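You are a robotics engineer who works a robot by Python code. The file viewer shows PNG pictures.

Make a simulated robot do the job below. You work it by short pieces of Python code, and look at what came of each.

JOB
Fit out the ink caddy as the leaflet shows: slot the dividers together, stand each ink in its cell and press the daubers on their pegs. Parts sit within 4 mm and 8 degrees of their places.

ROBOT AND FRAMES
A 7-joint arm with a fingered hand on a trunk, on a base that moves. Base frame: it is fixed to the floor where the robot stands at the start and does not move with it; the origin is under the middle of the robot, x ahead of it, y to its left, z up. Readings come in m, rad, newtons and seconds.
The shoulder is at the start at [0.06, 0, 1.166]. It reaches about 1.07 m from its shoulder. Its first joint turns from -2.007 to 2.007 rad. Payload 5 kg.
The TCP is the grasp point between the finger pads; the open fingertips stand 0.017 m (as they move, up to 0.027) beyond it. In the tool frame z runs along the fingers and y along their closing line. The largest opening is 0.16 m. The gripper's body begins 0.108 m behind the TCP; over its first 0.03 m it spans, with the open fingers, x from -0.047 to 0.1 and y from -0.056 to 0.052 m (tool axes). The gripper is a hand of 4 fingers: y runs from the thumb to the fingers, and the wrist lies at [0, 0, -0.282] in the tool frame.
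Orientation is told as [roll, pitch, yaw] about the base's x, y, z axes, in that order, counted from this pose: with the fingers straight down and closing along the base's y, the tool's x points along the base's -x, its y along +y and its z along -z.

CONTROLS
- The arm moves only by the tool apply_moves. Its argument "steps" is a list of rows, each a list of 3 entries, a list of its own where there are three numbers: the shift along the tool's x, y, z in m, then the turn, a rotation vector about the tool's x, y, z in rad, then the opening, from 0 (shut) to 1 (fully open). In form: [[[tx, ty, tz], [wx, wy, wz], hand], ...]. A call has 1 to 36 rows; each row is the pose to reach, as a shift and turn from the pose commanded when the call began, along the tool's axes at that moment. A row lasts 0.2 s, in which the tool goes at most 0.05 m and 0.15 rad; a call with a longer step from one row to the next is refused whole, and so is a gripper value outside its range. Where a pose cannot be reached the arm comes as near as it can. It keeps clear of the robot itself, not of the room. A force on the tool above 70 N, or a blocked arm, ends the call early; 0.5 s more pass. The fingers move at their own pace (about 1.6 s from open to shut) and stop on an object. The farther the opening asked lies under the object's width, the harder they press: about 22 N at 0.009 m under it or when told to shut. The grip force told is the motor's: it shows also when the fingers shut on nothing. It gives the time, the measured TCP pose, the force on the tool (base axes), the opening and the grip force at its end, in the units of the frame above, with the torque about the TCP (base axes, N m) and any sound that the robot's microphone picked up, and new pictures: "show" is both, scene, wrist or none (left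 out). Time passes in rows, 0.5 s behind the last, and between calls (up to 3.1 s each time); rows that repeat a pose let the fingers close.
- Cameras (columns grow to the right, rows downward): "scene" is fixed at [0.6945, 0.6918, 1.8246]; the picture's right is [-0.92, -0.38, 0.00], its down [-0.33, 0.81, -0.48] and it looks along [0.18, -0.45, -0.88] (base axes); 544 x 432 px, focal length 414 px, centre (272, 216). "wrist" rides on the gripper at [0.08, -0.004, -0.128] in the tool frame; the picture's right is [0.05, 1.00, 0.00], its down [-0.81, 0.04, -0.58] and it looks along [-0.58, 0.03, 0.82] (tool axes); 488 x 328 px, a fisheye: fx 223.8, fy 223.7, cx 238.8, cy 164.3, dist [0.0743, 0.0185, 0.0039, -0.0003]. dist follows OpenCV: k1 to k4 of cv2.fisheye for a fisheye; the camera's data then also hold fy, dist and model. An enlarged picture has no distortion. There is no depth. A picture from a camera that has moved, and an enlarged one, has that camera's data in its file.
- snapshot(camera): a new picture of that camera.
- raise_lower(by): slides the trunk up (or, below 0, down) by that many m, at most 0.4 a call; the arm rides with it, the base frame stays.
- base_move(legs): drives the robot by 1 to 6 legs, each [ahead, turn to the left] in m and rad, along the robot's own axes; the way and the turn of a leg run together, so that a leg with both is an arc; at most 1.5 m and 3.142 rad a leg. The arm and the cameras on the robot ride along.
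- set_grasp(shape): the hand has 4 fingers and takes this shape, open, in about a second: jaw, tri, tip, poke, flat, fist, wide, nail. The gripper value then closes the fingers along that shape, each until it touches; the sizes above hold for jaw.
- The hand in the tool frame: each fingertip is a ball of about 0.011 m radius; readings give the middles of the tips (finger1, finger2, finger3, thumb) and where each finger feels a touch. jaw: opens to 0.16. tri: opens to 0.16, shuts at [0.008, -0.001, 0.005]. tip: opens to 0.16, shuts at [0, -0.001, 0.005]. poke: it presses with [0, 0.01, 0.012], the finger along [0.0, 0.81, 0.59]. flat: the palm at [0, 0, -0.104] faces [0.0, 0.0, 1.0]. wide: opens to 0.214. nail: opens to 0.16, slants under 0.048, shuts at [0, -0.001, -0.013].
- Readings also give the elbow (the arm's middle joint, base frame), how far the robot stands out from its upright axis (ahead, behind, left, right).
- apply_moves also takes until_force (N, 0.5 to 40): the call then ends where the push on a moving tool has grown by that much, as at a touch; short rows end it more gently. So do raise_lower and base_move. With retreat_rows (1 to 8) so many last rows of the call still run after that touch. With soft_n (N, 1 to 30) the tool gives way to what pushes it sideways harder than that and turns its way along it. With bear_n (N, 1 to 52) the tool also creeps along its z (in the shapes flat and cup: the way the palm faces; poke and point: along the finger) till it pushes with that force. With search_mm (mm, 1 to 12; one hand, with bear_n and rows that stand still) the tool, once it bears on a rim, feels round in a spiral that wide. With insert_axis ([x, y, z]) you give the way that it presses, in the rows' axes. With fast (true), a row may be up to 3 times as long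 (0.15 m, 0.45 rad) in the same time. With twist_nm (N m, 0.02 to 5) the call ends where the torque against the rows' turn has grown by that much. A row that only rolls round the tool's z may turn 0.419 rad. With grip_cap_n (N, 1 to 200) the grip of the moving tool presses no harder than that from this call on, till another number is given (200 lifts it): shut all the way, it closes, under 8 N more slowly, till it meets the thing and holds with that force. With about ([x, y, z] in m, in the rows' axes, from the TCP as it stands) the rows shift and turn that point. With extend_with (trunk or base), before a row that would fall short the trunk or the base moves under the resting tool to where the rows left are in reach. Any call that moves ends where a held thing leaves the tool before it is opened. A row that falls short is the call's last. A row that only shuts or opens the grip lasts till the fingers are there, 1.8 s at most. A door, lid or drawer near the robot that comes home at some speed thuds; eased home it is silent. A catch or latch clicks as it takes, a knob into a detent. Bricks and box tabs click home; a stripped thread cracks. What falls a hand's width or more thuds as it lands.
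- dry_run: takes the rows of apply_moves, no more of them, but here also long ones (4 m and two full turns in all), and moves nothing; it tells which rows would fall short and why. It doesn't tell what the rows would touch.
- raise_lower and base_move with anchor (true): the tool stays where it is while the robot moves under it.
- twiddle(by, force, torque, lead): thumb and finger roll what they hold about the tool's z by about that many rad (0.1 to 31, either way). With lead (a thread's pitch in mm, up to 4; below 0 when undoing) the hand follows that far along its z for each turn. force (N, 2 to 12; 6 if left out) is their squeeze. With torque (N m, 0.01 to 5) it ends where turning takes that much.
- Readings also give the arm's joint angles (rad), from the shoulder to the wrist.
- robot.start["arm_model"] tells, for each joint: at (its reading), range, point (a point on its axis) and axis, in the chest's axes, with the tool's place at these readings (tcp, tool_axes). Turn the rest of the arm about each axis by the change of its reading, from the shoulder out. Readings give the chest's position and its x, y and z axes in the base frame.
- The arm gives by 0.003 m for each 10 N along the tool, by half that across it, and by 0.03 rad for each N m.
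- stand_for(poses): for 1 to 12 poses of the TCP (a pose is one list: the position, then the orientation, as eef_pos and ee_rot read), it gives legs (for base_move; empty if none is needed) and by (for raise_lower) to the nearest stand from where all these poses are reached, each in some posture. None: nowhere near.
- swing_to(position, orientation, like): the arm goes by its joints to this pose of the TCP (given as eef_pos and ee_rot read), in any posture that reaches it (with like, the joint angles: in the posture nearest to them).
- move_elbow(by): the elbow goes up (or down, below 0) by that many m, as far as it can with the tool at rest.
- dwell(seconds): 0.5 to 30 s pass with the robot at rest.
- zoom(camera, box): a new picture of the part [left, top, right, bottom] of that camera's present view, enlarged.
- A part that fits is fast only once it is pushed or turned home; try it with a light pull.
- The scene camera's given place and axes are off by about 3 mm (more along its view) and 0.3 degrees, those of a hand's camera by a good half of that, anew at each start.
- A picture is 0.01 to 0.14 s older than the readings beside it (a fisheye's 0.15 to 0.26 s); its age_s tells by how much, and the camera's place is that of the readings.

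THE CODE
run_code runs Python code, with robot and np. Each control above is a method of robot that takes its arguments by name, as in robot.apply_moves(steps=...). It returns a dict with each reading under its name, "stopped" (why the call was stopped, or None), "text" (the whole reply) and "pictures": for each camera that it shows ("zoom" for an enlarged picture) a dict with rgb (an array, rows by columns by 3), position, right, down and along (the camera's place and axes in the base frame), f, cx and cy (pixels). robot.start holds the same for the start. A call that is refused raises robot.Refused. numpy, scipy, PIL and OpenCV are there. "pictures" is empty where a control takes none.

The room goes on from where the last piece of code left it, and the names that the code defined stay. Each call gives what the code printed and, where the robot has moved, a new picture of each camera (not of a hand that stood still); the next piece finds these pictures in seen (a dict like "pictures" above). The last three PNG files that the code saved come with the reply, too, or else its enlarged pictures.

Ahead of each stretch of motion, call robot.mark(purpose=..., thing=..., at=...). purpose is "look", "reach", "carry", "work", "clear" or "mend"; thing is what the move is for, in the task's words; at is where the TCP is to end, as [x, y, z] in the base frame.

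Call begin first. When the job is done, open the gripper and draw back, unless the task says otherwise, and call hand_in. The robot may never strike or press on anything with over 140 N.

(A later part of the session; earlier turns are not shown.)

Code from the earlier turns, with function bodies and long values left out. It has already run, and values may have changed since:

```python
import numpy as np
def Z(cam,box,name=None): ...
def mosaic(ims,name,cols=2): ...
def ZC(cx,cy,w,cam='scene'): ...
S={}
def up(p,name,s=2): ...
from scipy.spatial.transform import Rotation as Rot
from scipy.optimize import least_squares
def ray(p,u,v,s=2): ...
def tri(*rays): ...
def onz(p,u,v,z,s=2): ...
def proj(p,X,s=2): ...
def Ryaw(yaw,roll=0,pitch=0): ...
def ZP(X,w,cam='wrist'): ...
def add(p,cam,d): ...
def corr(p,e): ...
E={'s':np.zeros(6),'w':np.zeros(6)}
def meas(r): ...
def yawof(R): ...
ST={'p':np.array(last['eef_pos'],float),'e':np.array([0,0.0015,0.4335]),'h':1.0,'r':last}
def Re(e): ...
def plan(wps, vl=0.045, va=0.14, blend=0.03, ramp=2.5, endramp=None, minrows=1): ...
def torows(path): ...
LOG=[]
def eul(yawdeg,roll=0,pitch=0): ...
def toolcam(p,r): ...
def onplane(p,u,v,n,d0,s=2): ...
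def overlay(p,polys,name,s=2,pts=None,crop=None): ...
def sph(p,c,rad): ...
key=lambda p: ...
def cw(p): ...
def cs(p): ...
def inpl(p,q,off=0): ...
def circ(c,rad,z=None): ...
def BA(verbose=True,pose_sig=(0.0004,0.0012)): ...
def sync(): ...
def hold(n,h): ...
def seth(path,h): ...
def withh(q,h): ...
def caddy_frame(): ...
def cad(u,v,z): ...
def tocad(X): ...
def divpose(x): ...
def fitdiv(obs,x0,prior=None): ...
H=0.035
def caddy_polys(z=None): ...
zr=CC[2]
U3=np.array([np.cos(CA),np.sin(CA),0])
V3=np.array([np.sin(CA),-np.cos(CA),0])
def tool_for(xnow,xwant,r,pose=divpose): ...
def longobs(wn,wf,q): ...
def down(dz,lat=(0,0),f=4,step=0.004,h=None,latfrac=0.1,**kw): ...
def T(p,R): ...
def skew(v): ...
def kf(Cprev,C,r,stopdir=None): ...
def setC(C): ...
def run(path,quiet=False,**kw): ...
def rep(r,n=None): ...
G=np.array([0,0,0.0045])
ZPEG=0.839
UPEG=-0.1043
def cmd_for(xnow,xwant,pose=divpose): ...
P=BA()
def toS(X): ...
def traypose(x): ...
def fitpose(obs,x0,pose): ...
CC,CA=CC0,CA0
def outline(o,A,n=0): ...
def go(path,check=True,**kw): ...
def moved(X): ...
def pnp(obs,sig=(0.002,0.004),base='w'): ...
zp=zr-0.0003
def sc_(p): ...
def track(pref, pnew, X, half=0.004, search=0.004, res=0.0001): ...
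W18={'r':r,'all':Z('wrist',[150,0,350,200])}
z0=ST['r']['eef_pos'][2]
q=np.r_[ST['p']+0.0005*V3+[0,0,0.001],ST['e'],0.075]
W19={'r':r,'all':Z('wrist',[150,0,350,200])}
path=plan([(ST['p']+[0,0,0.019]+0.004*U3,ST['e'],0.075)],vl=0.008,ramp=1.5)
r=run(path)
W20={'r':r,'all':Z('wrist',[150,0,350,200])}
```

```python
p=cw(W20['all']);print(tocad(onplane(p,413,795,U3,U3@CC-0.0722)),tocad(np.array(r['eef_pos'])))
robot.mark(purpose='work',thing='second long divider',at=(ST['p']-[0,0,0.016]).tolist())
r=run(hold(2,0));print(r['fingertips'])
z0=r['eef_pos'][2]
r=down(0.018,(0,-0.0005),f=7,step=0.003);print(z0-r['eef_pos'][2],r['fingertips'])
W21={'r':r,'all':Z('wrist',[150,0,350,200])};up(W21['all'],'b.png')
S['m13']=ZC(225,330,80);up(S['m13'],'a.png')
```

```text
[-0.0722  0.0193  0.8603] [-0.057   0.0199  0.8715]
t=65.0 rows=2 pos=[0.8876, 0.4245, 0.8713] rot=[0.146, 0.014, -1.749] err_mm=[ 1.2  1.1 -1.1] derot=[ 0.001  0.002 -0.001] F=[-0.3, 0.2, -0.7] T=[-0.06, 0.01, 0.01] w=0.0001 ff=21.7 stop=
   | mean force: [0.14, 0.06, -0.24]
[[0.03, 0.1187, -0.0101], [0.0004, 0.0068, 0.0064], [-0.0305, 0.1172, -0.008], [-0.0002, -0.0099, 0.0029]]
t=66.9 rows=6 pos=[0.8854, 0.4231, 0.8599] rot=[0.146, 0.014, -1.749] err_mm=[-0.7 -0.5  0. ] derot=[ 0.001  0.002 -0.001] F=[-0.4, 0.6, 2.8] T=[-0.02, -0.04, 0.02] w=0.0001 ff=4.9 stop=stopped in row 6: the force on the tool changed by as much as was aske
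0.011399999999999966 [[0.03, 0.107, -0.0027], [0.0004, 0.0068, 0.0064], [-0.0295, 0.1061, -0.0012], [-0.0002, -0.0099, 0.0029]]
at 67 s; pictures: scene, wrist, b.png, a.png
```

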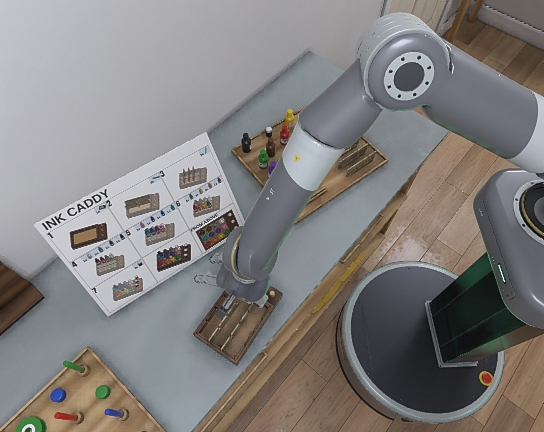

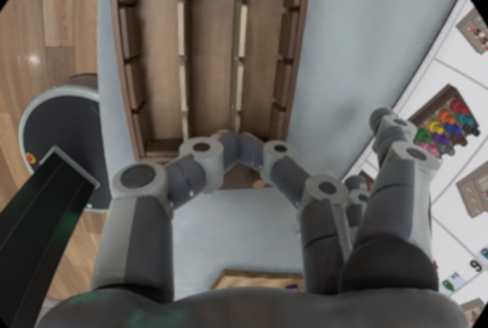

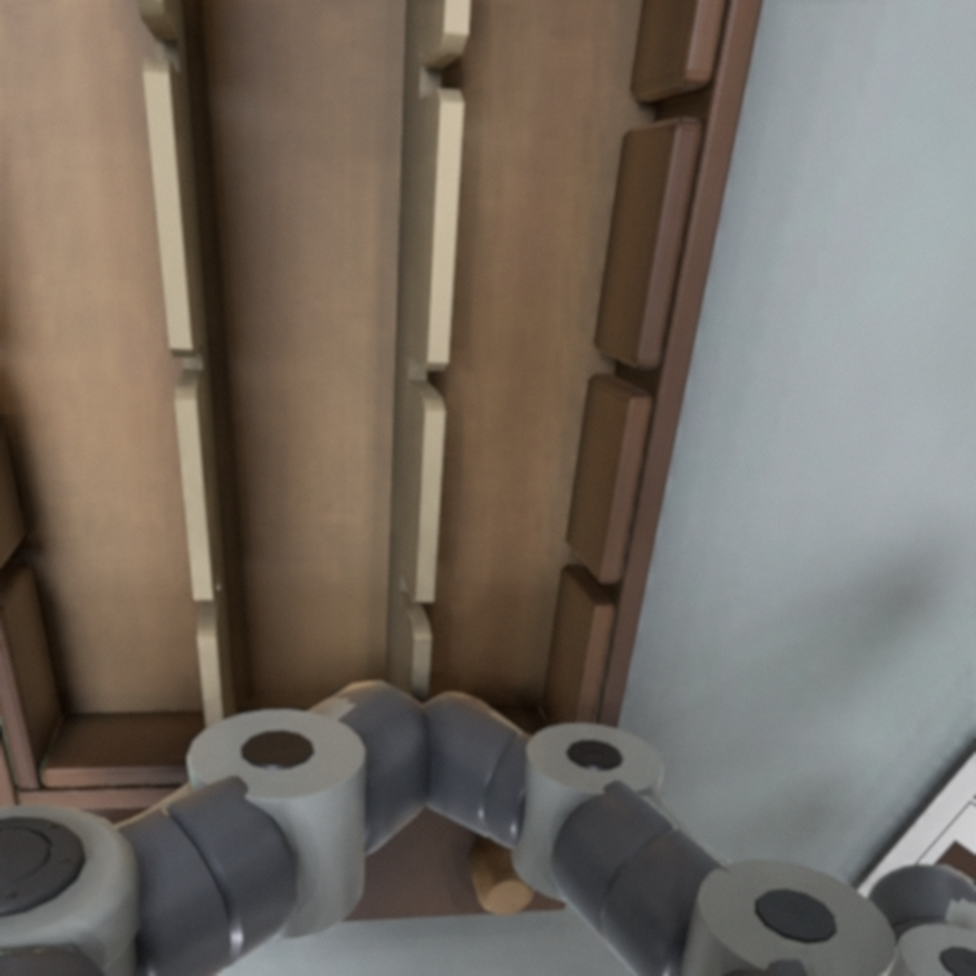

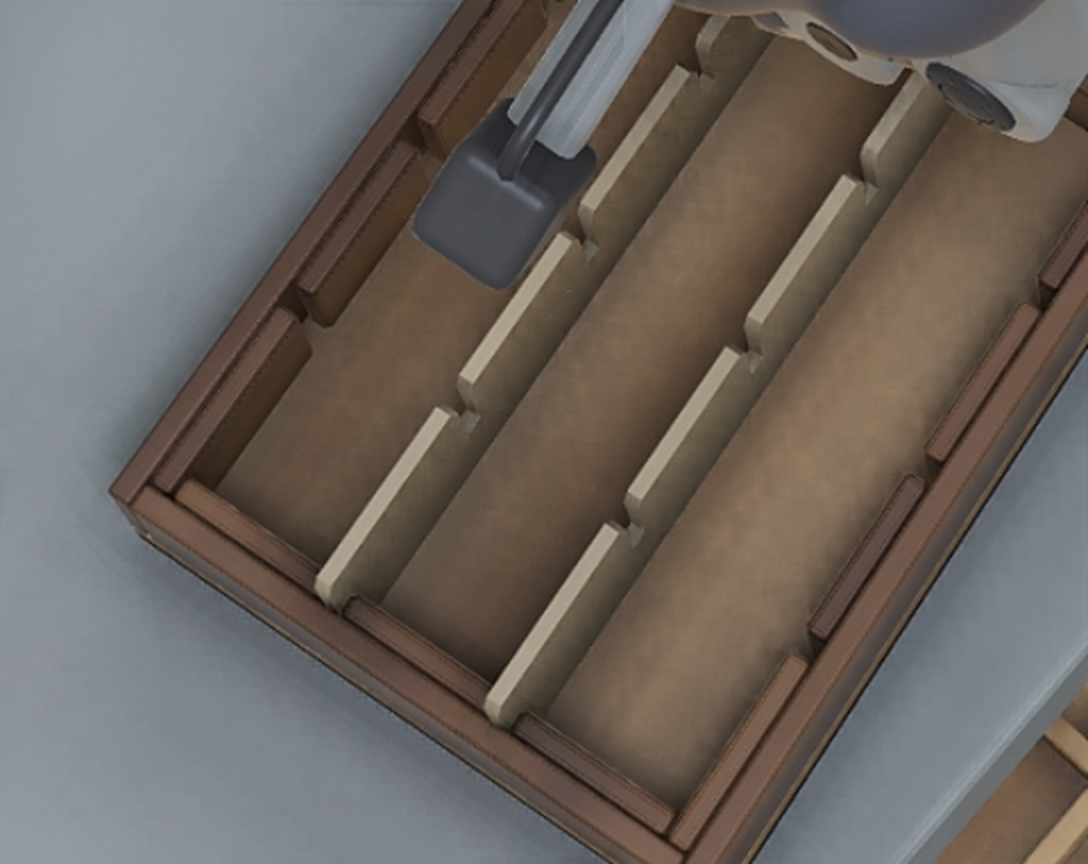

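```python
p=cw(W21['all'])
for q in [(204,600),(423,601)]: print(tocad(onplane(p,*q,U3,U3@CC-0.0326)))
for q in [(182,350),(438,363)]: print(tocad(onplane(p,*q,U3,U3@CC+0.0033)))
m=sc_(S['m13'])
for q in [(494,703),(323,581),(617,526),(443,411),(851,179),(681,70)]: print(tocad(onz(m,*q,0.8455)))
print(ST['r']['joint angles'],ST['r']['elbow'])
```

```text
[-0.0326 -0.0173  0.8483]
[-0.0326  0.0179  0.8488]
[ 0.0033 -0.017   0.8511]
[0.0033 0.0174 0.8539]
[ 0.0741 -0.0176  0.8455]
[0.0735 0.0187 0.8455]
[ 0.0389 -0.018   0.8455]
[0.0392 0.0186 0.8455]
[-0.0324 -0.0177  0.8455]
[-0.0324  0.0188  0.8455]
[0.3, 1.033, 0.457, 1.726, 2.255, -0.611, -1.506] [0.7073, 0.2321, 1.454]
at 67 s; pictures: none, as the robot has not moved
```

```python
ROLL=0.147
def short_pose(k,d=0.006):
    a,b=P[k+'a'],P[k+'b'];c=(a+b)/2;u=a-b
    e=eul(np.degrees(np.arctan2(u[1],u[0]))-360,ROLL);return c-[0,0,d]-Re(e)@G,e
tgt,e=short_pose('S1');print(tgt,e)
def dry(wps):
    path=[np.r_[p,e_,h] for p,e_,h in wps];return robot.dry_run(steps=torows(path))['text'].split('\n')[0]
def seq(*poses,n=3):
    out=[];prev=np.r_[ST['p'],ST['e']]
    for p,e_ in poses:
        q=np.r_[p,e_];m=max(1,int(np.ceil(abs(q[5]-prev[5])/1.0)))
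        for i in range(m): x=prev+(q-prev)*(i+1)/m;out.append((x[:3],x[3:],0.1))
        prev=q
    return out
eC=eul(np.degrees(CA)-270,ROLL)
print(dry(seq((ST['p']+[0,0,.07],ST['e']),(tgt+[0,0,.09],e),(tgt,e),(tgt+[0,0,.09],e),(cad(-.036,0,.93),eC),(cad(-.036,0,.845),eC),(cad(.036,0,.93),eC),(short_pose('S3')[0]+[0,0,.09],e),(short_pose('S3')[0],e))))
```

```text
[ 0.7877 -0.1191  0.8405] [ 0.147   0.     -5.2483]
would fall short: row 5, 6, 7, 8, 13, 14 (row 5: joint 1, 7 at its end (1 is at the shoulder); short by 0.052 m and 1.99 rad; another posture of the arm reaches the last pose; with extend_with the robot looks for a place from which the rows are in reach)
at 67 s; pictures: scene, wrist
```

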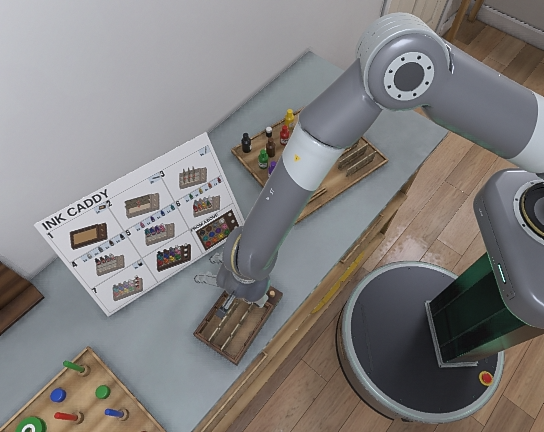

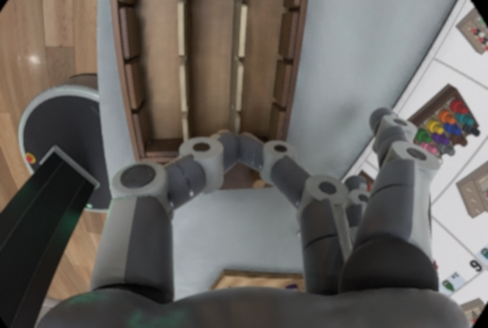

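```python
AM=robot.start['arm_model']
q0=np.array(AM['at']);RNG=np.array(AM['range']);PT=np.array(AM['point']);AX=np.array(AM['axis']);AX/=np.linalg.norm(AX,axis=1)[:,None]
def chest(r): return T(np.array(r['chest position']),np.array(r['chest axes']).T)
def FK(q,Ch,elb=False):
    M=np.eye(4)
    for i in range(7):
        if i==3: el=(Ch@M@np.r_[PT[3],1])[:3]
        Ri=Rot.from_rotvec(AX[i]*(q[i]-q0[i])).as_matrix();M=M@T(PT[i]-Ri@PT[i],Ri)
    M=Ch@M@T(np.array(AM['tcp']),np.array(AM['tool_axes']).T)
    return (M,el) if elb else M
Ch=chest(ST['r']);M=FK(np.array(ST['r']['joint angles']),Ch);print(M[:3,3],yawof(M[:3,:3]),ST['r']['eef_pos'],ST['r']['ee_rot'])
def IK(p,e,qi,q3=None):
    Rt=Re(e)
    def res(q):
        M=FK(q,Ch);return np.r_[(M[:3,3]-p)*100,Rot.from_matrix(M[:3,:3]@Rt.T).as_rotvec()*30,(q[2]-(qi[2] if q3 is None else q3))*1.0]
    return least_squares(res,qi).x
for name,p_,e_,q7n,q7f in [('S1',tgt,e,2.7,0),('S1 +59',tgt,e+[0,0,2*np.pi],-3.4,-6),('S3',*short_pose('S3'),2.7,0),('cad',cad(-.036,0,.845),eC,1.8,-1),('cad-10',cad(-.036,0,.845),eC+[0,0,np.pi],-1.3,-4)]:
    for q3 in(-0.5,0,0.5):
        qa=0.9 if name[0]=='S' else 0
        print(name,q3,np.round(IK(p_,e_,np.array([qa,.7,q3,1.9,0,.7,q7n]),q3),2),np.round(IK(p_,e_,np.array([qa,.7,q3,1.9,2.8,-.7,q7f]),q3),2))
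for l in LOG[::4]: print(l[2]['joint angles'])
```

```text
[0.8866 0.4243 0.8604] [ 0.1462  0.0153 -1.7502] [0.8854, 0.4231, 0.8599] [0.146, 0.014, -1.749]
S1 -0.5 [ 0.64  1.1  -0.5   1.68  0.51  0.83  2.35] [ 0.64  1.1  -0.5   1.68  4.08 -0.83 -0.35]
S1 0 [ 1.03  1.02  0.    1.68 -0.19  0.69  2.92] [ 1.02  1.02 -0.    1.68  3.3  -0.69  0.13]
S1 0.5 [ 1.41  1.1   0.5   1.68 -0.97  0.84  3.4 ] [ 1.41  1.1   0.5   1.68  2.62 -0.84  0.7 ]
S1 +59 -0.5 [ 0.64  1.1  -0.5   1.68  0.51  0.83 -3.93] [ 0.64  1.1  -0.5   1.68  4.08 -0.83 -6.64]
S1 +59 0 [ 1.03  1.02 -0.    1.68 -0.19  0.69 -3.36] [ 1.02  1.02 -0.    1.68  3.3  -0.69 -6.15]
S1 +59 0.5 [ 1.41  1.1   0.5   1.68 -0.97  0.84 -2.88] [ 1.41  1.1   0.5   1.68  2.62 -0.84 -5.58]
S3 -0.5 [ 0.6   1.03 -0.5   1.92  0.67  0.69  2.23] [ 0.6   1.03 -0.5   1.92  4.17 -0.69 -0.55]
S3 0 [ 1.03  0.93 -0.    1.92 -0.15  0.51  2.97] [ 1.03  0.93  0.    1.92  3.25 -0.51  0.09]
S3 0.5 [ 1.46  1.03  0.5   1.92 -1.06  0.7   3.59] [ 1.46  1.03  0.5   1.92  2.45 -0.7   0.81]
cad -0.5 [-0.46  1.17 -0.5   1.48  0.32  0.86  1.74] [-0.46  1.17 -0.5   1.48  3.91 -0.86 -0.94]
cad 0 [-0.12  1.09 -0.    1.48 -0.38  0.79  2.24] [-0.12  1.09  0.    1.48  3.18 -0.79 -0.49]
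cad 0.5 [ 0.22  1.17  0.5   1.48 -1.08  0.98  2.59] [ 0.22  1.17  0.5   1.48  2.58 -0.98 -0.03]
cad-10 -0.5 [-0.39  1.09 -0.5   1.68  0.93  0.71 -1.96] [-0.39  1.09 -0.5   1.68  4.44 -0.71 -4.73]
cad-10 0 [-0.01  1.01 -0.    1.68  0.21  0.45 -1.35] [-0.01  1.01  0.    1.68  3.58 -0.45 -4.27]
cad-10 0.5 [ 0.37  1.09  0.5   1.68 -0.89  0.54 -0.55] [ 0.37  1.09  0.5   1.68  2.53 -0.54 -3.42]
[0.251, 0.585, -0.41, 2.025, 0.209, 0.712, -0.141]
[-0.532, 0.813, -0.424, 1.632, 0.01, 0.836, 0.459]
[0.33, 0.661, -0.319, 2.058, 0.328, 0.405, -0.105]
[-0.415, 0.881, -0.358, 1.58, 0.089, 0.747, 0.387]
[1.747, 1.045, 0.377, 2.454, 0.239, -1.065, -0.353]
[0.297, 0.979, 0.456, 1.763, 2.285, -0.628, -1.508]
[0.295, 1.037, 0.442, 1.733, 2.246, -0.59, -1.506]
at 67 s; pictures: none, as the robot has not moved
```

```python
def torows(path):
    R0=Re(ST['e']);rows=[];prev=np.zeros(3)
    for q in path:
        w=Rot.from_matrix(R0.T@Re(q[3:6])).as_rotvec();a=np.linalg.norm(w)
        if a>1e-6:
            w2=w/a*(a-2*np.pi)
            if np.linalg.norm(w2-prev)<np.linalg.norm(w-prev): w=w2
        prev=w
        rows.append([(R0.T@(q[:3]-ST['p'])).tolist(),w.tolist(),float(np.clip(q[6],0,1))])
    return rows
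p0=ST['p'].copy();e0=ST['e'].copy()
path=plan([(p0+[0,0,0.07],e0+(e-e0)*0.04,0.065),(np.r_[tgt[:2]+[-0.005,0.01],0.93],e-(e-e0)*0.02,0.065),(tgt+[0,0,0.023],e,0.065)],vl=0.04,va=0.14,blend=[0.04,0.035],ramp=3,endramp=4)
for q in path[1:]: q[6]=0.065
path[0][6]=0
print(len(path))
robot.mark(purpose='reach',thing='short divider',at=tgt.tolist())
r=go(path);print(r['fingertips'],r['joint angles'])
W22={'r':r,'all':Z('wrist',[170,10,330,200])}
overlay(cw(W22['all']),[[P[k+'a'],P[k+'b']] for k in('S1','S2','S3')],'a.png')
S['h22']=ZC(238,316,110); up(S['h22'],'b.png')
```

```text
30
t=73.5 rows=30 pos=[0.7859, -0.1202, 0.8617] rot=[0.146, 0.003, 1.038] err_mm=[-1.8 -1.1 -1.8] derot=[-0.001  0.003  0.003] F=[0.4, 1.1, -0.6] T=[0.01, -0.03, -0.02] w=0.0114 ff=0.0 stop=
[[0.0308, 0.1249, -0.0161], [-0.0001, 0.016, 0.007], [-0.0302, 0.1256, -0.015], [0.0005, -0.0178, 0.0035]] [1.466, 1.077, 0.574, 1.71, 2.576, -0.901, 0.756]
at 74 s; pictures: scene, wrist, a.png, b.png
```

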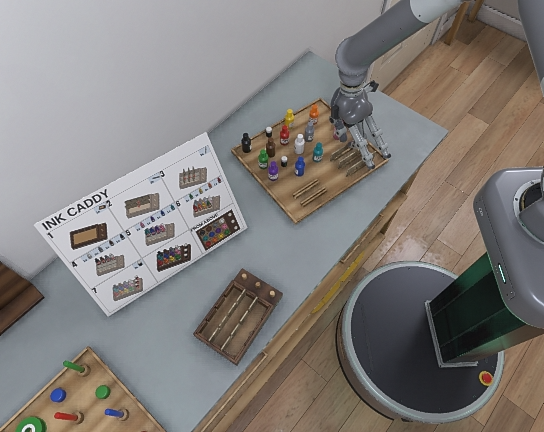

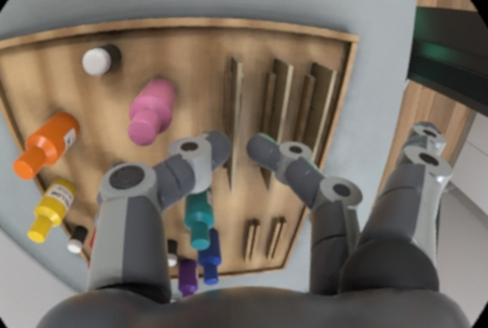

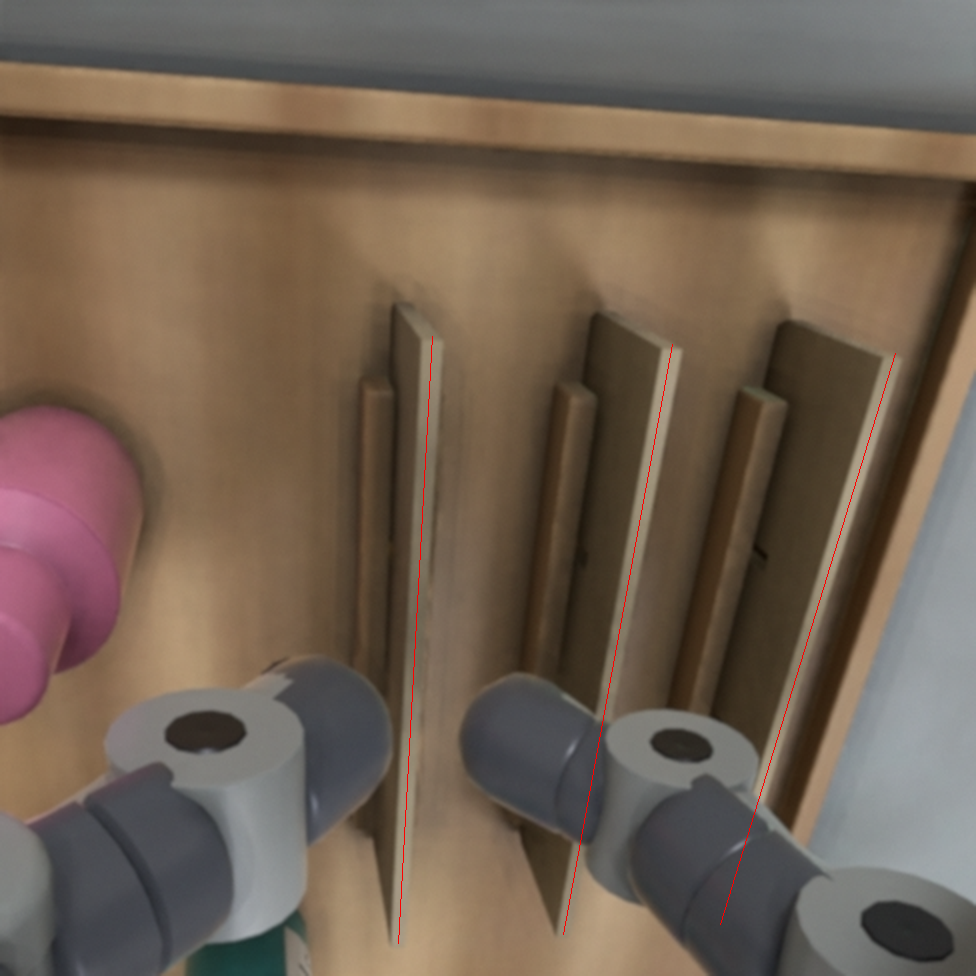

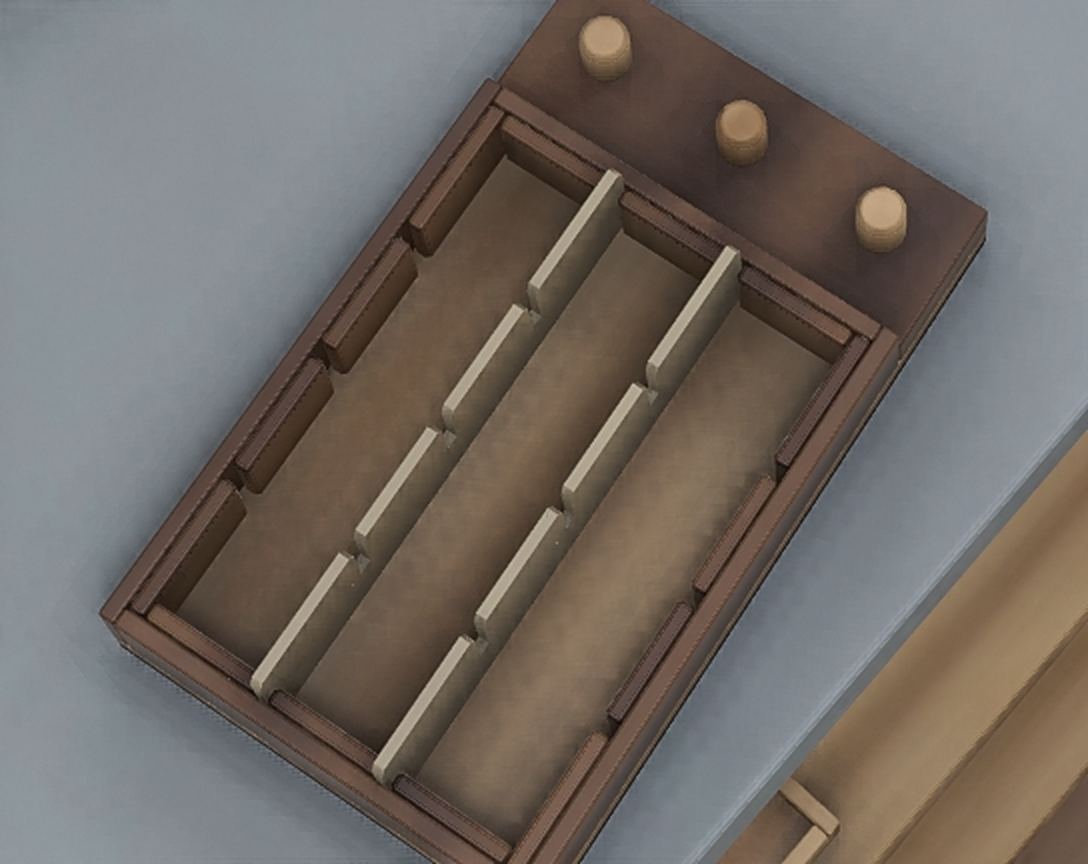

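```python
W22['b1']=Z('wrist',[60,25,190,155]);W22['b2']=Z('wrist',[5,130,125,250]);W22['b3']=Z('wrist',[150,190,250,290])
def err(): return np.array(ST['r']['eef_pos'])-ST['p']
def pick_short(k,u):
    tgt,e=short_pose(k)
    path=seth(plan([(tgt-err()*0.8,e,0.065)],vl=0.005,ramp=1),0.065)
    r=go(path,until_force=4)
    if r['stopped']: return r
    r=run(hold(2,0));print(r['fingertips'])
    if r['finger_force']<8: return r
    g=cad(u,0,0.8456+0.005+H-0.006);t2=g-Re(eC)@G
    robot.mark(purpose='carry',thing='short divider',at=(t2-[0,0,0.04]).tolist())
    p0=ST['p'].copy();e0=ST['e'].copy()
    path=plan([(p0+[0,0,0.095],e0,0),(np.r_[t2[:2],0.935],eC,0),(t2,eC,0)],vl=0.04,va=0.13,blend=[0.035,0.04],ramp=4,endramp=5)
    r=go(path+[path[-1]]);print(r['fingertips'],r['joint angles'])
    return r
r=pick_short('S1',-0.036)
def shortviews(r):
    W={'r':r,'near':Z('wrist',[200,35,290,125]),'far':Z('wrist',[190,145,280,235]),'all':Z('wrist',[130,20,350,240])}
    up(W['near'],'a.png');up(W['far'],'b.png');up(W['all'],'c.png');return W
W23=shortviews(r)
```

```text
t=74.9 rows=5 pos=[0.7885, -0.1181, 0.8415] rot=[0.149, 0.003, 1.04] err_mm=[-0.4  0.2  0.3] derot=[0.002 0.003 0.005] F=[0.0, -0.1, -0.5] T=[0.0, 0.02, -0.02] w=0.0114 ff=0.0 stop=
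t=76.6 rows=2 pos=[0.7887, -0.1185, 0.8419] rot=[0.146, 0.004, 1.04] err_mm=[-0.1 -0.3  0.6] derot=[-0.001  0.004  0.005] F=[-0.3, 0.1, -0.3] T=[0.01, -0.01, -0.02] w=0.0009 ff=22.3 stop=
   | mean force: [0.19, -0.03, -0.06]
   | touch: [-, [0.0004, 0.0012, 0.005], -, [0.0003, -0.0017, 0.0027]]
[[0.03, 0.1071, 0.0002], [0.0002, 0.0082, 0.0049], [-0.0305, 0.1053, -0.0001], [0.0002, -0.0112, 0.0024]]
t=81.4 rows=23 pos=[0.8711, 0.4481, 0.8855] rot=[0.145, 0.001, 2.954] err_mm=[-0.8 -1.2  1.4] derot=[-0.002  0.001 -0.005] F=[-0.6, 0.3, 0.4] T=[-0.03, 0.04, -0.02] w=0.0005 ff=22.1 stop=
   | touch: [-, [-0.0004, 0.0015, 0.0038], -, [0.0, -0.0021, 0.0038]]
[[0.0301, 0.0952, 0.0044], [0.0002, 0.0082, 0.0049], [-0.0303, 0.095, 0.004], [0.0002, -0.0112, 0.0024]] [0.506, 1.311, 0.976, 1.525, 2.278, -1.367, 0.288]
at 81 s; pictures: scene, wrist, a.png, b.png, c.png
```

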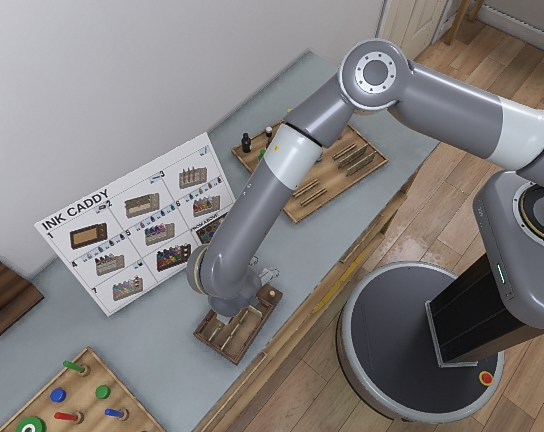

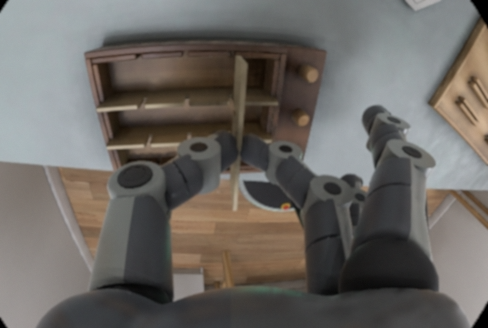

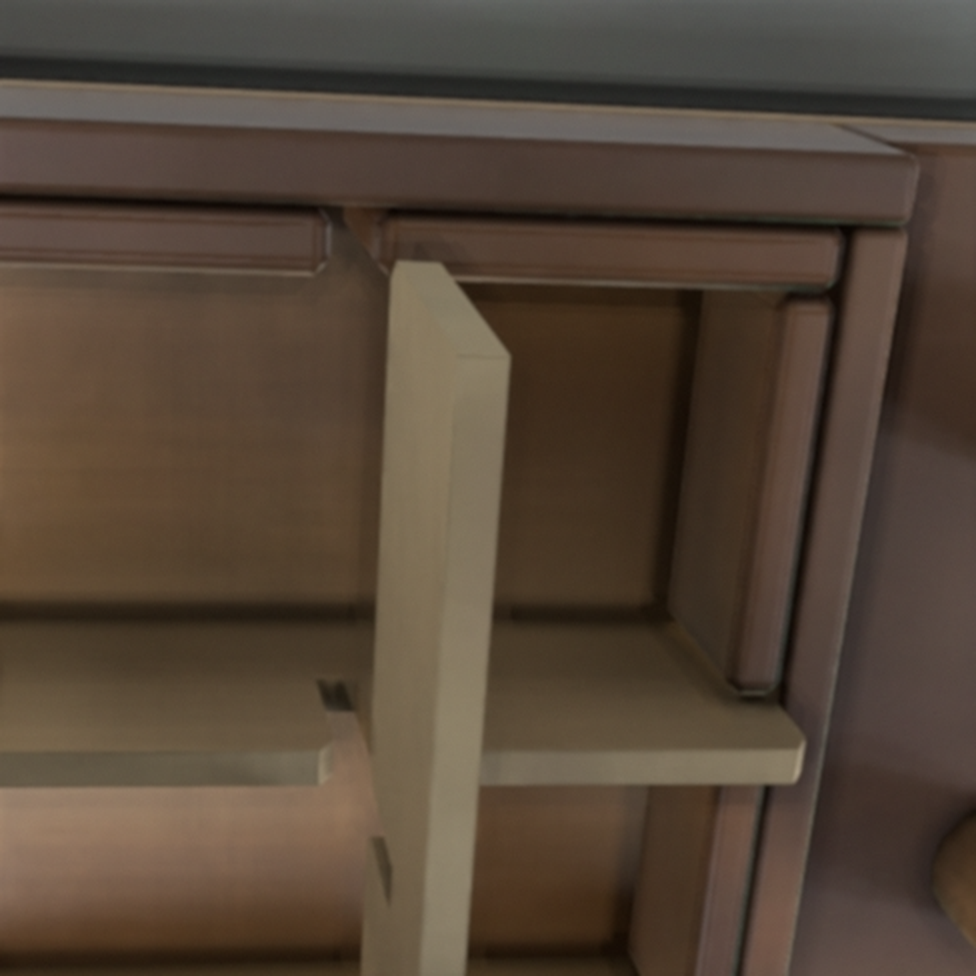

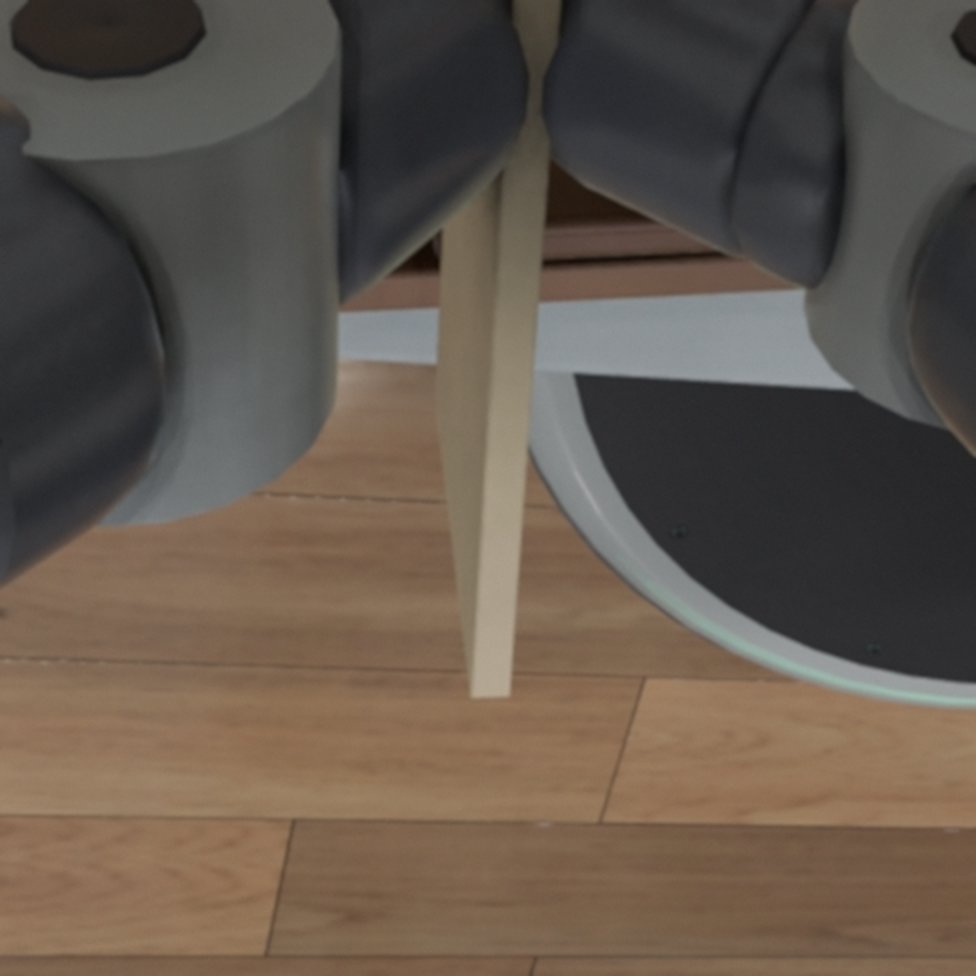

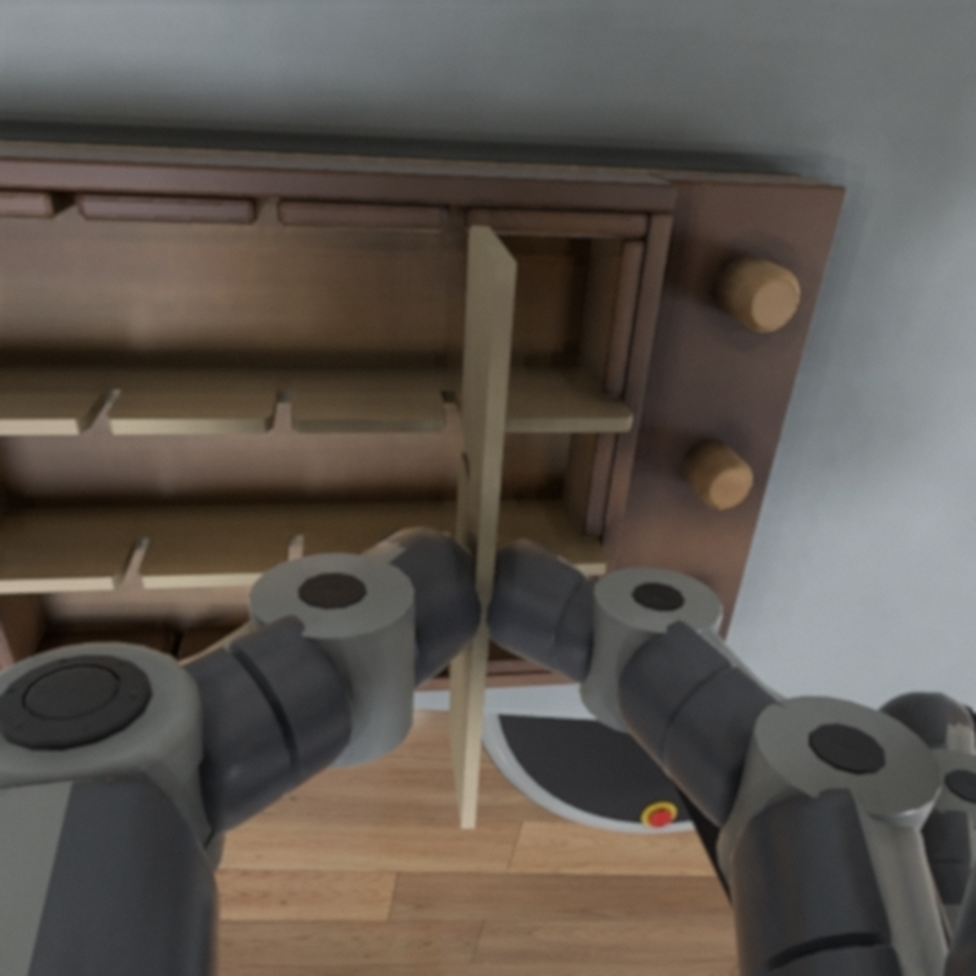

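```python
def shortpose(x):
    A=np.stack([V3,U3,[0,0,1]],1)
    return cad(*x[:3]),A@Rot.from_euler('xyz',[x[4],x[5],x[3]]).as_matrix()
ZT=0.8456
nr,fr,al=W23['near'],W23['far'],W23['all']
e23=pnp([(nr,(-.0339,.0548,zp),(329,240),3),(nr,(-.0381,.0548,zp),(382,243),3),(nr,(-.02,.0575,zr,0),(150,201),3),(nr,(-.06,.0575,zr,0),(700,221),3),(nr,(-.0806,.0623,zr),(918,160),4),
(al,(UPEG,.042,ZPEG),(777,299),2),(al,(UPEG,0,ZPEG),(732,486),2),(al,(0,.0548,zp),(268,211),2),(al,(.036,.0548,zp),(66,206),2),(fr,(-.05,-.0575,zr,0),(640,258),3),(fr,(-.05,-.0623,zr,0),(640,297),3)])
nr_,fr_,al_=corr(nr,e23),corr(fr,e23),corr(al,e23);LS=0.0572
obs=[(nr_,(LS,0,H),(482,357),2),(nr_,(LS,0,.004),(418,262),3),(fr_,(-LS,0,H),(490,696),2),(fr_,(-LS,-.0015,.002),(436,410),12),(nr_,(.0162,-.0015,.0175),(390,903),6)]
xs=fitpose(obs,[-.036,0,.851,0,0,0],shortpose)
def soutline(o,A,n=0): return [o+A@np.array([m[0],-n,m[1]]) for m in [(LS,H),(LS,.004),(LS-.0015,0),(.0213,0),(.0198,.004),(.0198,.0175),(.0162,.0175),(.0162,.004),(.0147,0),(-LS+.0015,0),(-LS,.004),(-LS,H),(LS,H)]]
o,A=shortpose(xs);print([tocad(o+A@np.array(m)) for m in[(LS,0,0),(-LS,0,0)]])
print('long notch edges',[tocad(onz(al_,*q,ZT)) for q in[(441,428),(296,428),(266,428),(114,428),(80,428)]],tocad(onz(nr_,319,768,ZT)),tocad(onz(nr_,796,767,ZT)))
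t,R=meas(r);print('tcp',tocad(t))
overlay(al_,[soutline(o,A,-.0015)]+caddy_polys(zr),'a.png')
```

```text
pnp [-0.4  2.8  1.4 -0.2  1.  -0.7] res [-0.5  1.1 -0.2  0.7  1.   1.1  1.3 -0.8 -0.5  1.3 -0.2  0.  -0.4  1.   0.4  0.1  0.1  0.3]
fit [-0.037   0.0002  0.8549 -0.0062 -0.0269 -0.0049] sd [0.0002 0.0003 0.0005 0.0019 0.0072 0.0057] 
res [ 0.  -0.3  0.1 -0.1  0.  -0.4  0.   0.7 -0.3  2.2]
[array([-0.0373,  0.0574,  0.8552]), array([-0.0366, -0.057 ,  0.8547])]
long notch edges [array([-0.0328,  0.0171,  0.8456]), array([-0.0029,  0.0172,  0.8456]), array([0.0031, 0.0172, 0.8456]), array([0.0326, 0.0173, 0.8456]), array([0.039 , 0.0173, 0.8456])] [-0.0328  0.0176  0.8456] [-0.0738  0.0176  0.8456]
tcp [-0.0367 -0.0006  0.8855]
at 81 s; pictures: a.png
```

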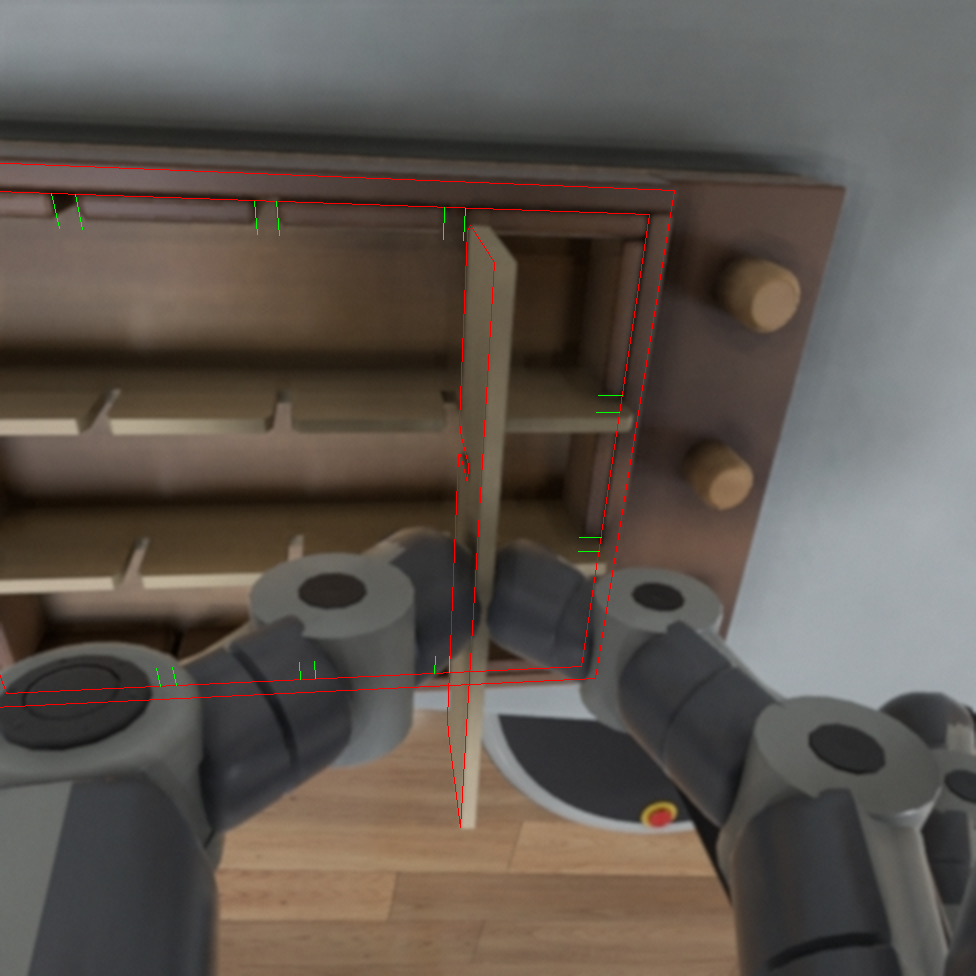

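```python
W23['mid']=Z('wrist',[212,92,272,152]);up(W23['mid'],'a.png')
W23['end']=Z('wrist',[215,45,265,95]);up(W23['end'],'b.png')
rg=LOG[-2][2];tg,Rg_=meas(rg);t4,R4=meas(W23['r'])
a,b=P['S1a'],P['S1b'];u=(b-a)/np.linalg.norm(a-b);c=(a+b)/2
A0=np.stack([u,np.cross([0,0,1],u),[0,0,1]],1);o0=c-[0,0,H]
print('in hand at grasp (top centre)',Rg_.T@(c-tg))
overlay(cw(W23['all']),[[moved(x) for x in soutline(o0,A0,-.0015)]]+caddy_polys(zr),'c.png')
```

```text
in hand at grasp (top centre) [0.001  0.0012 0.    ]
at 81 s; pictures: a.png, b.png, c.png
```

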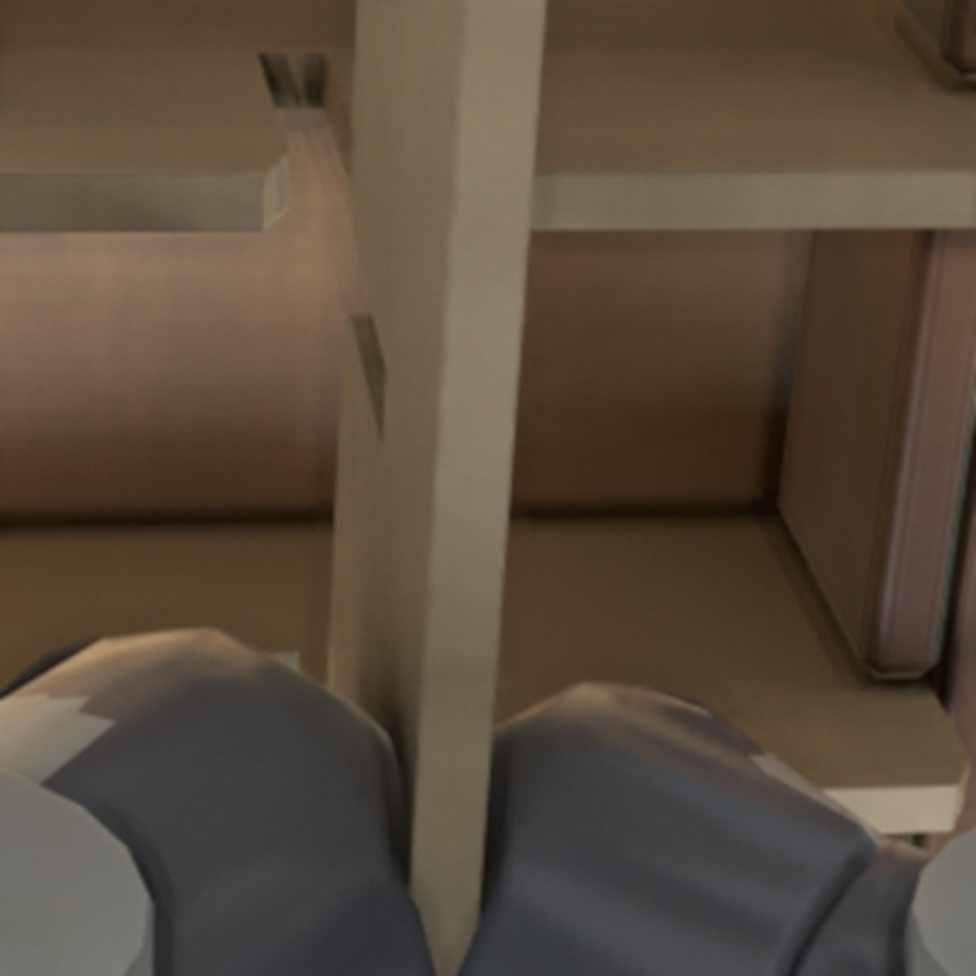

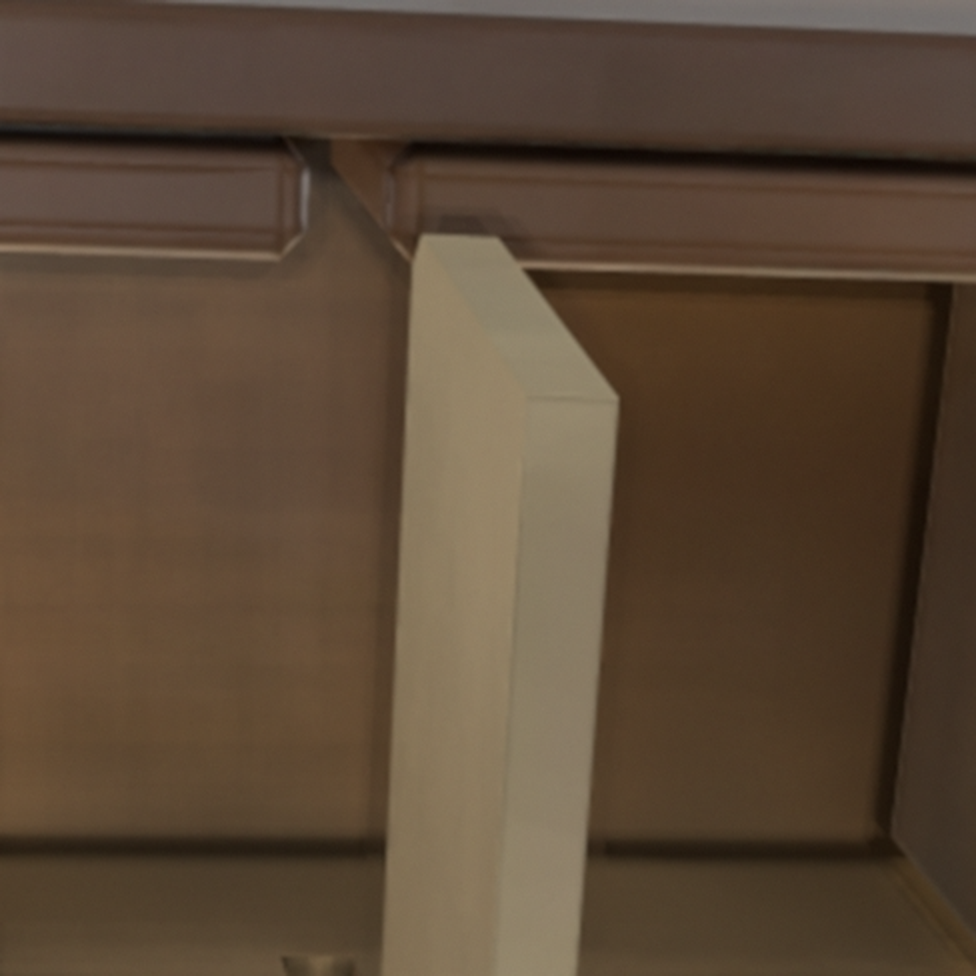

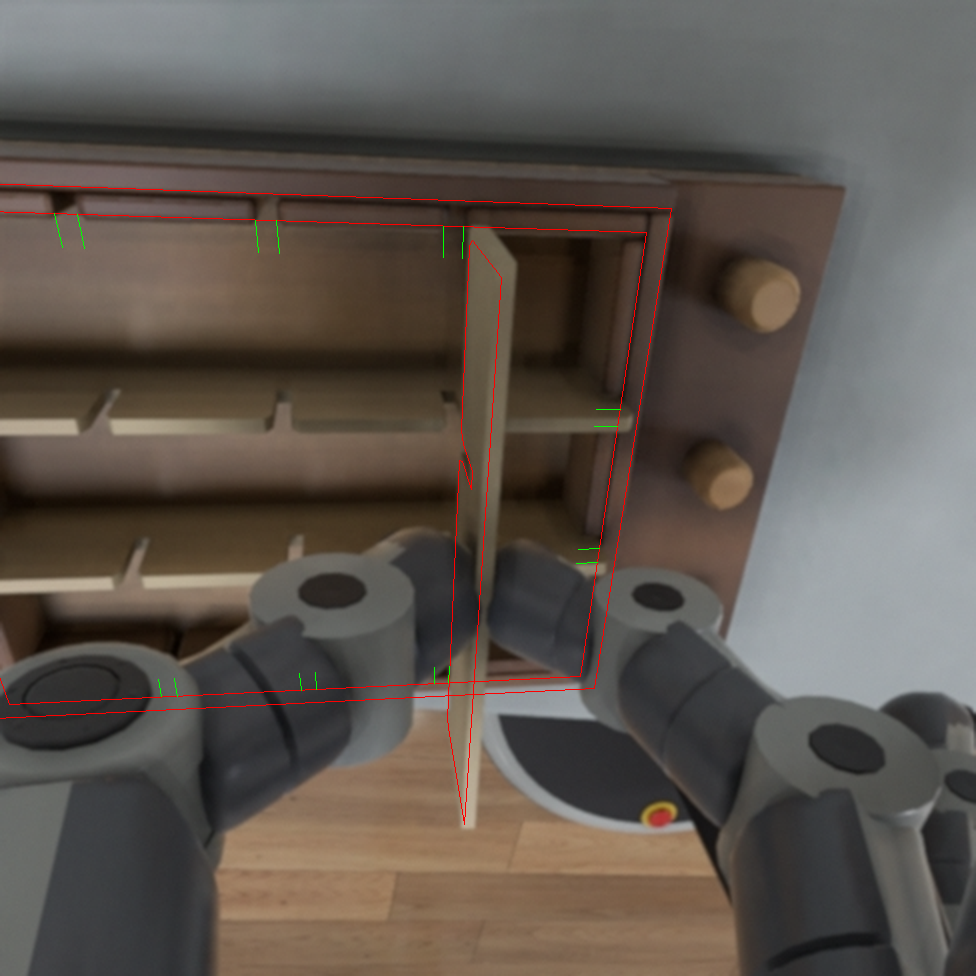

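```python
def fitshort(obs,W,e,x0,zpr=(0.0,0.0012)):
    t,R=meas(W['r']);pc=W['all'];q0_,q1_=corr(pc,E['w']),corr(pc,e)
    A0=np.stack([q0_['right'],q0_['down'],q0_['along']],1);A1=np.stack([q1_['right'],q1_['down'],q1_['along']],1)
    dR=A1@A0.T;t1=q1_['position']+dR@(t-q0_['position']);R1=dR@R
    def res(x):
        o,A=shortpose(x);top=R1.T@(o+A[:,2]*H-t1)
        return np.concatenate([(proj(corr(p,e),o+A@np.array([m[0],-m[1],m[2]]))[0]-uv)/sg for p,m,uv,sg in obs]+[[(top[2]-zpr[0])/zpr[1]]])
    s=least_squares(res,x0,x_scale=1e-3);o,A=shortpose(s.x)
    print('fit',s.x,'res',np.round(s.fun,1),'top in hand',R1.T@(o+A[:,2]*H-t1),'tcp',tocad(t1),'\nends',[tocad(o+A@np.array(m)) for m in[(LS,0,0),(-LS,0,0)]]);return s.x
en,mi=W23['end'],W23['mid']
obs=[(en,(LS,-.0015,H),(526,399),4),(en,(LS,.0015,H),(618,399),4),(en,(LS,-.0015,.004),(422,235),5),(en,(LS,.0015,.004),(499,238),5),(en,(LS-.0015,-.0015,0),(412,263),6),(fr,(-LS,-.0015,H),(471,696),3),(fr,(-LS,.0015,H),(510,696),3),(mi,(.0162,-.0015,.0175),(383,441),8),(mi,(.0198,-.0015,.0175),(384,364),8)]
xs=fitshort(obs,W23,e23,xs)
t2,e2=cmd_for(xs,[-0.036,0,zr+0.004,0,0,0],shortpose);print(t2-ST['p'],e2-ST['e'])
path=plan([(np.r_[t2[:2],ST['p'][2]-0.006],e2,0),(t2,e2,0)],vl=0.004,va=0.03,ramp=1,blend=0.003)
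r=go(path+[path[-1]],until_force=3)
W24=shortviews(r)
```

```text
fit [-0.0371  0.      0.8545 -0.0071 -0.0261 -0.0002] res [-0.1 -0.8  0.1  0.1  0.2  0.5  0.1  0.6 -0.2 -0.   0.2 -0.3 -0.1 -0.9 -0.3  0.8  0.   0.8 -3. ] top in hand [ 0.0037  0.0001 -0.0036] tcp [-0.0365 -0.0037  0.8859] 
ends [array([-0.0375,  0.0572,  0.8545]), array([-0.0366, -0.0572,  0.8545])]
[ 0.      0.0003 -0.0168] [-0.0261 -0.0001  0.0071]
t=82.8 rows=6 pos=[0.8723, 0.4503, 0.8679] rot=[0.119, 0.001, 2.963] err_mm=[0.4 0.9 0.2] derot=[-0.001  0.001 -0.004] F=[-0.4, -0.7, 0.1] T=[0.04, 0.04, -0.04] w=0.0005 ff=21.5 stop=
   | touch: [-, [0.0006, 0.0016, 0.0045], -, [0.0004, -0.0018, 0.0038]]
at 83 s; pictures: scene, wrist, a.png, b.png, c.png
```

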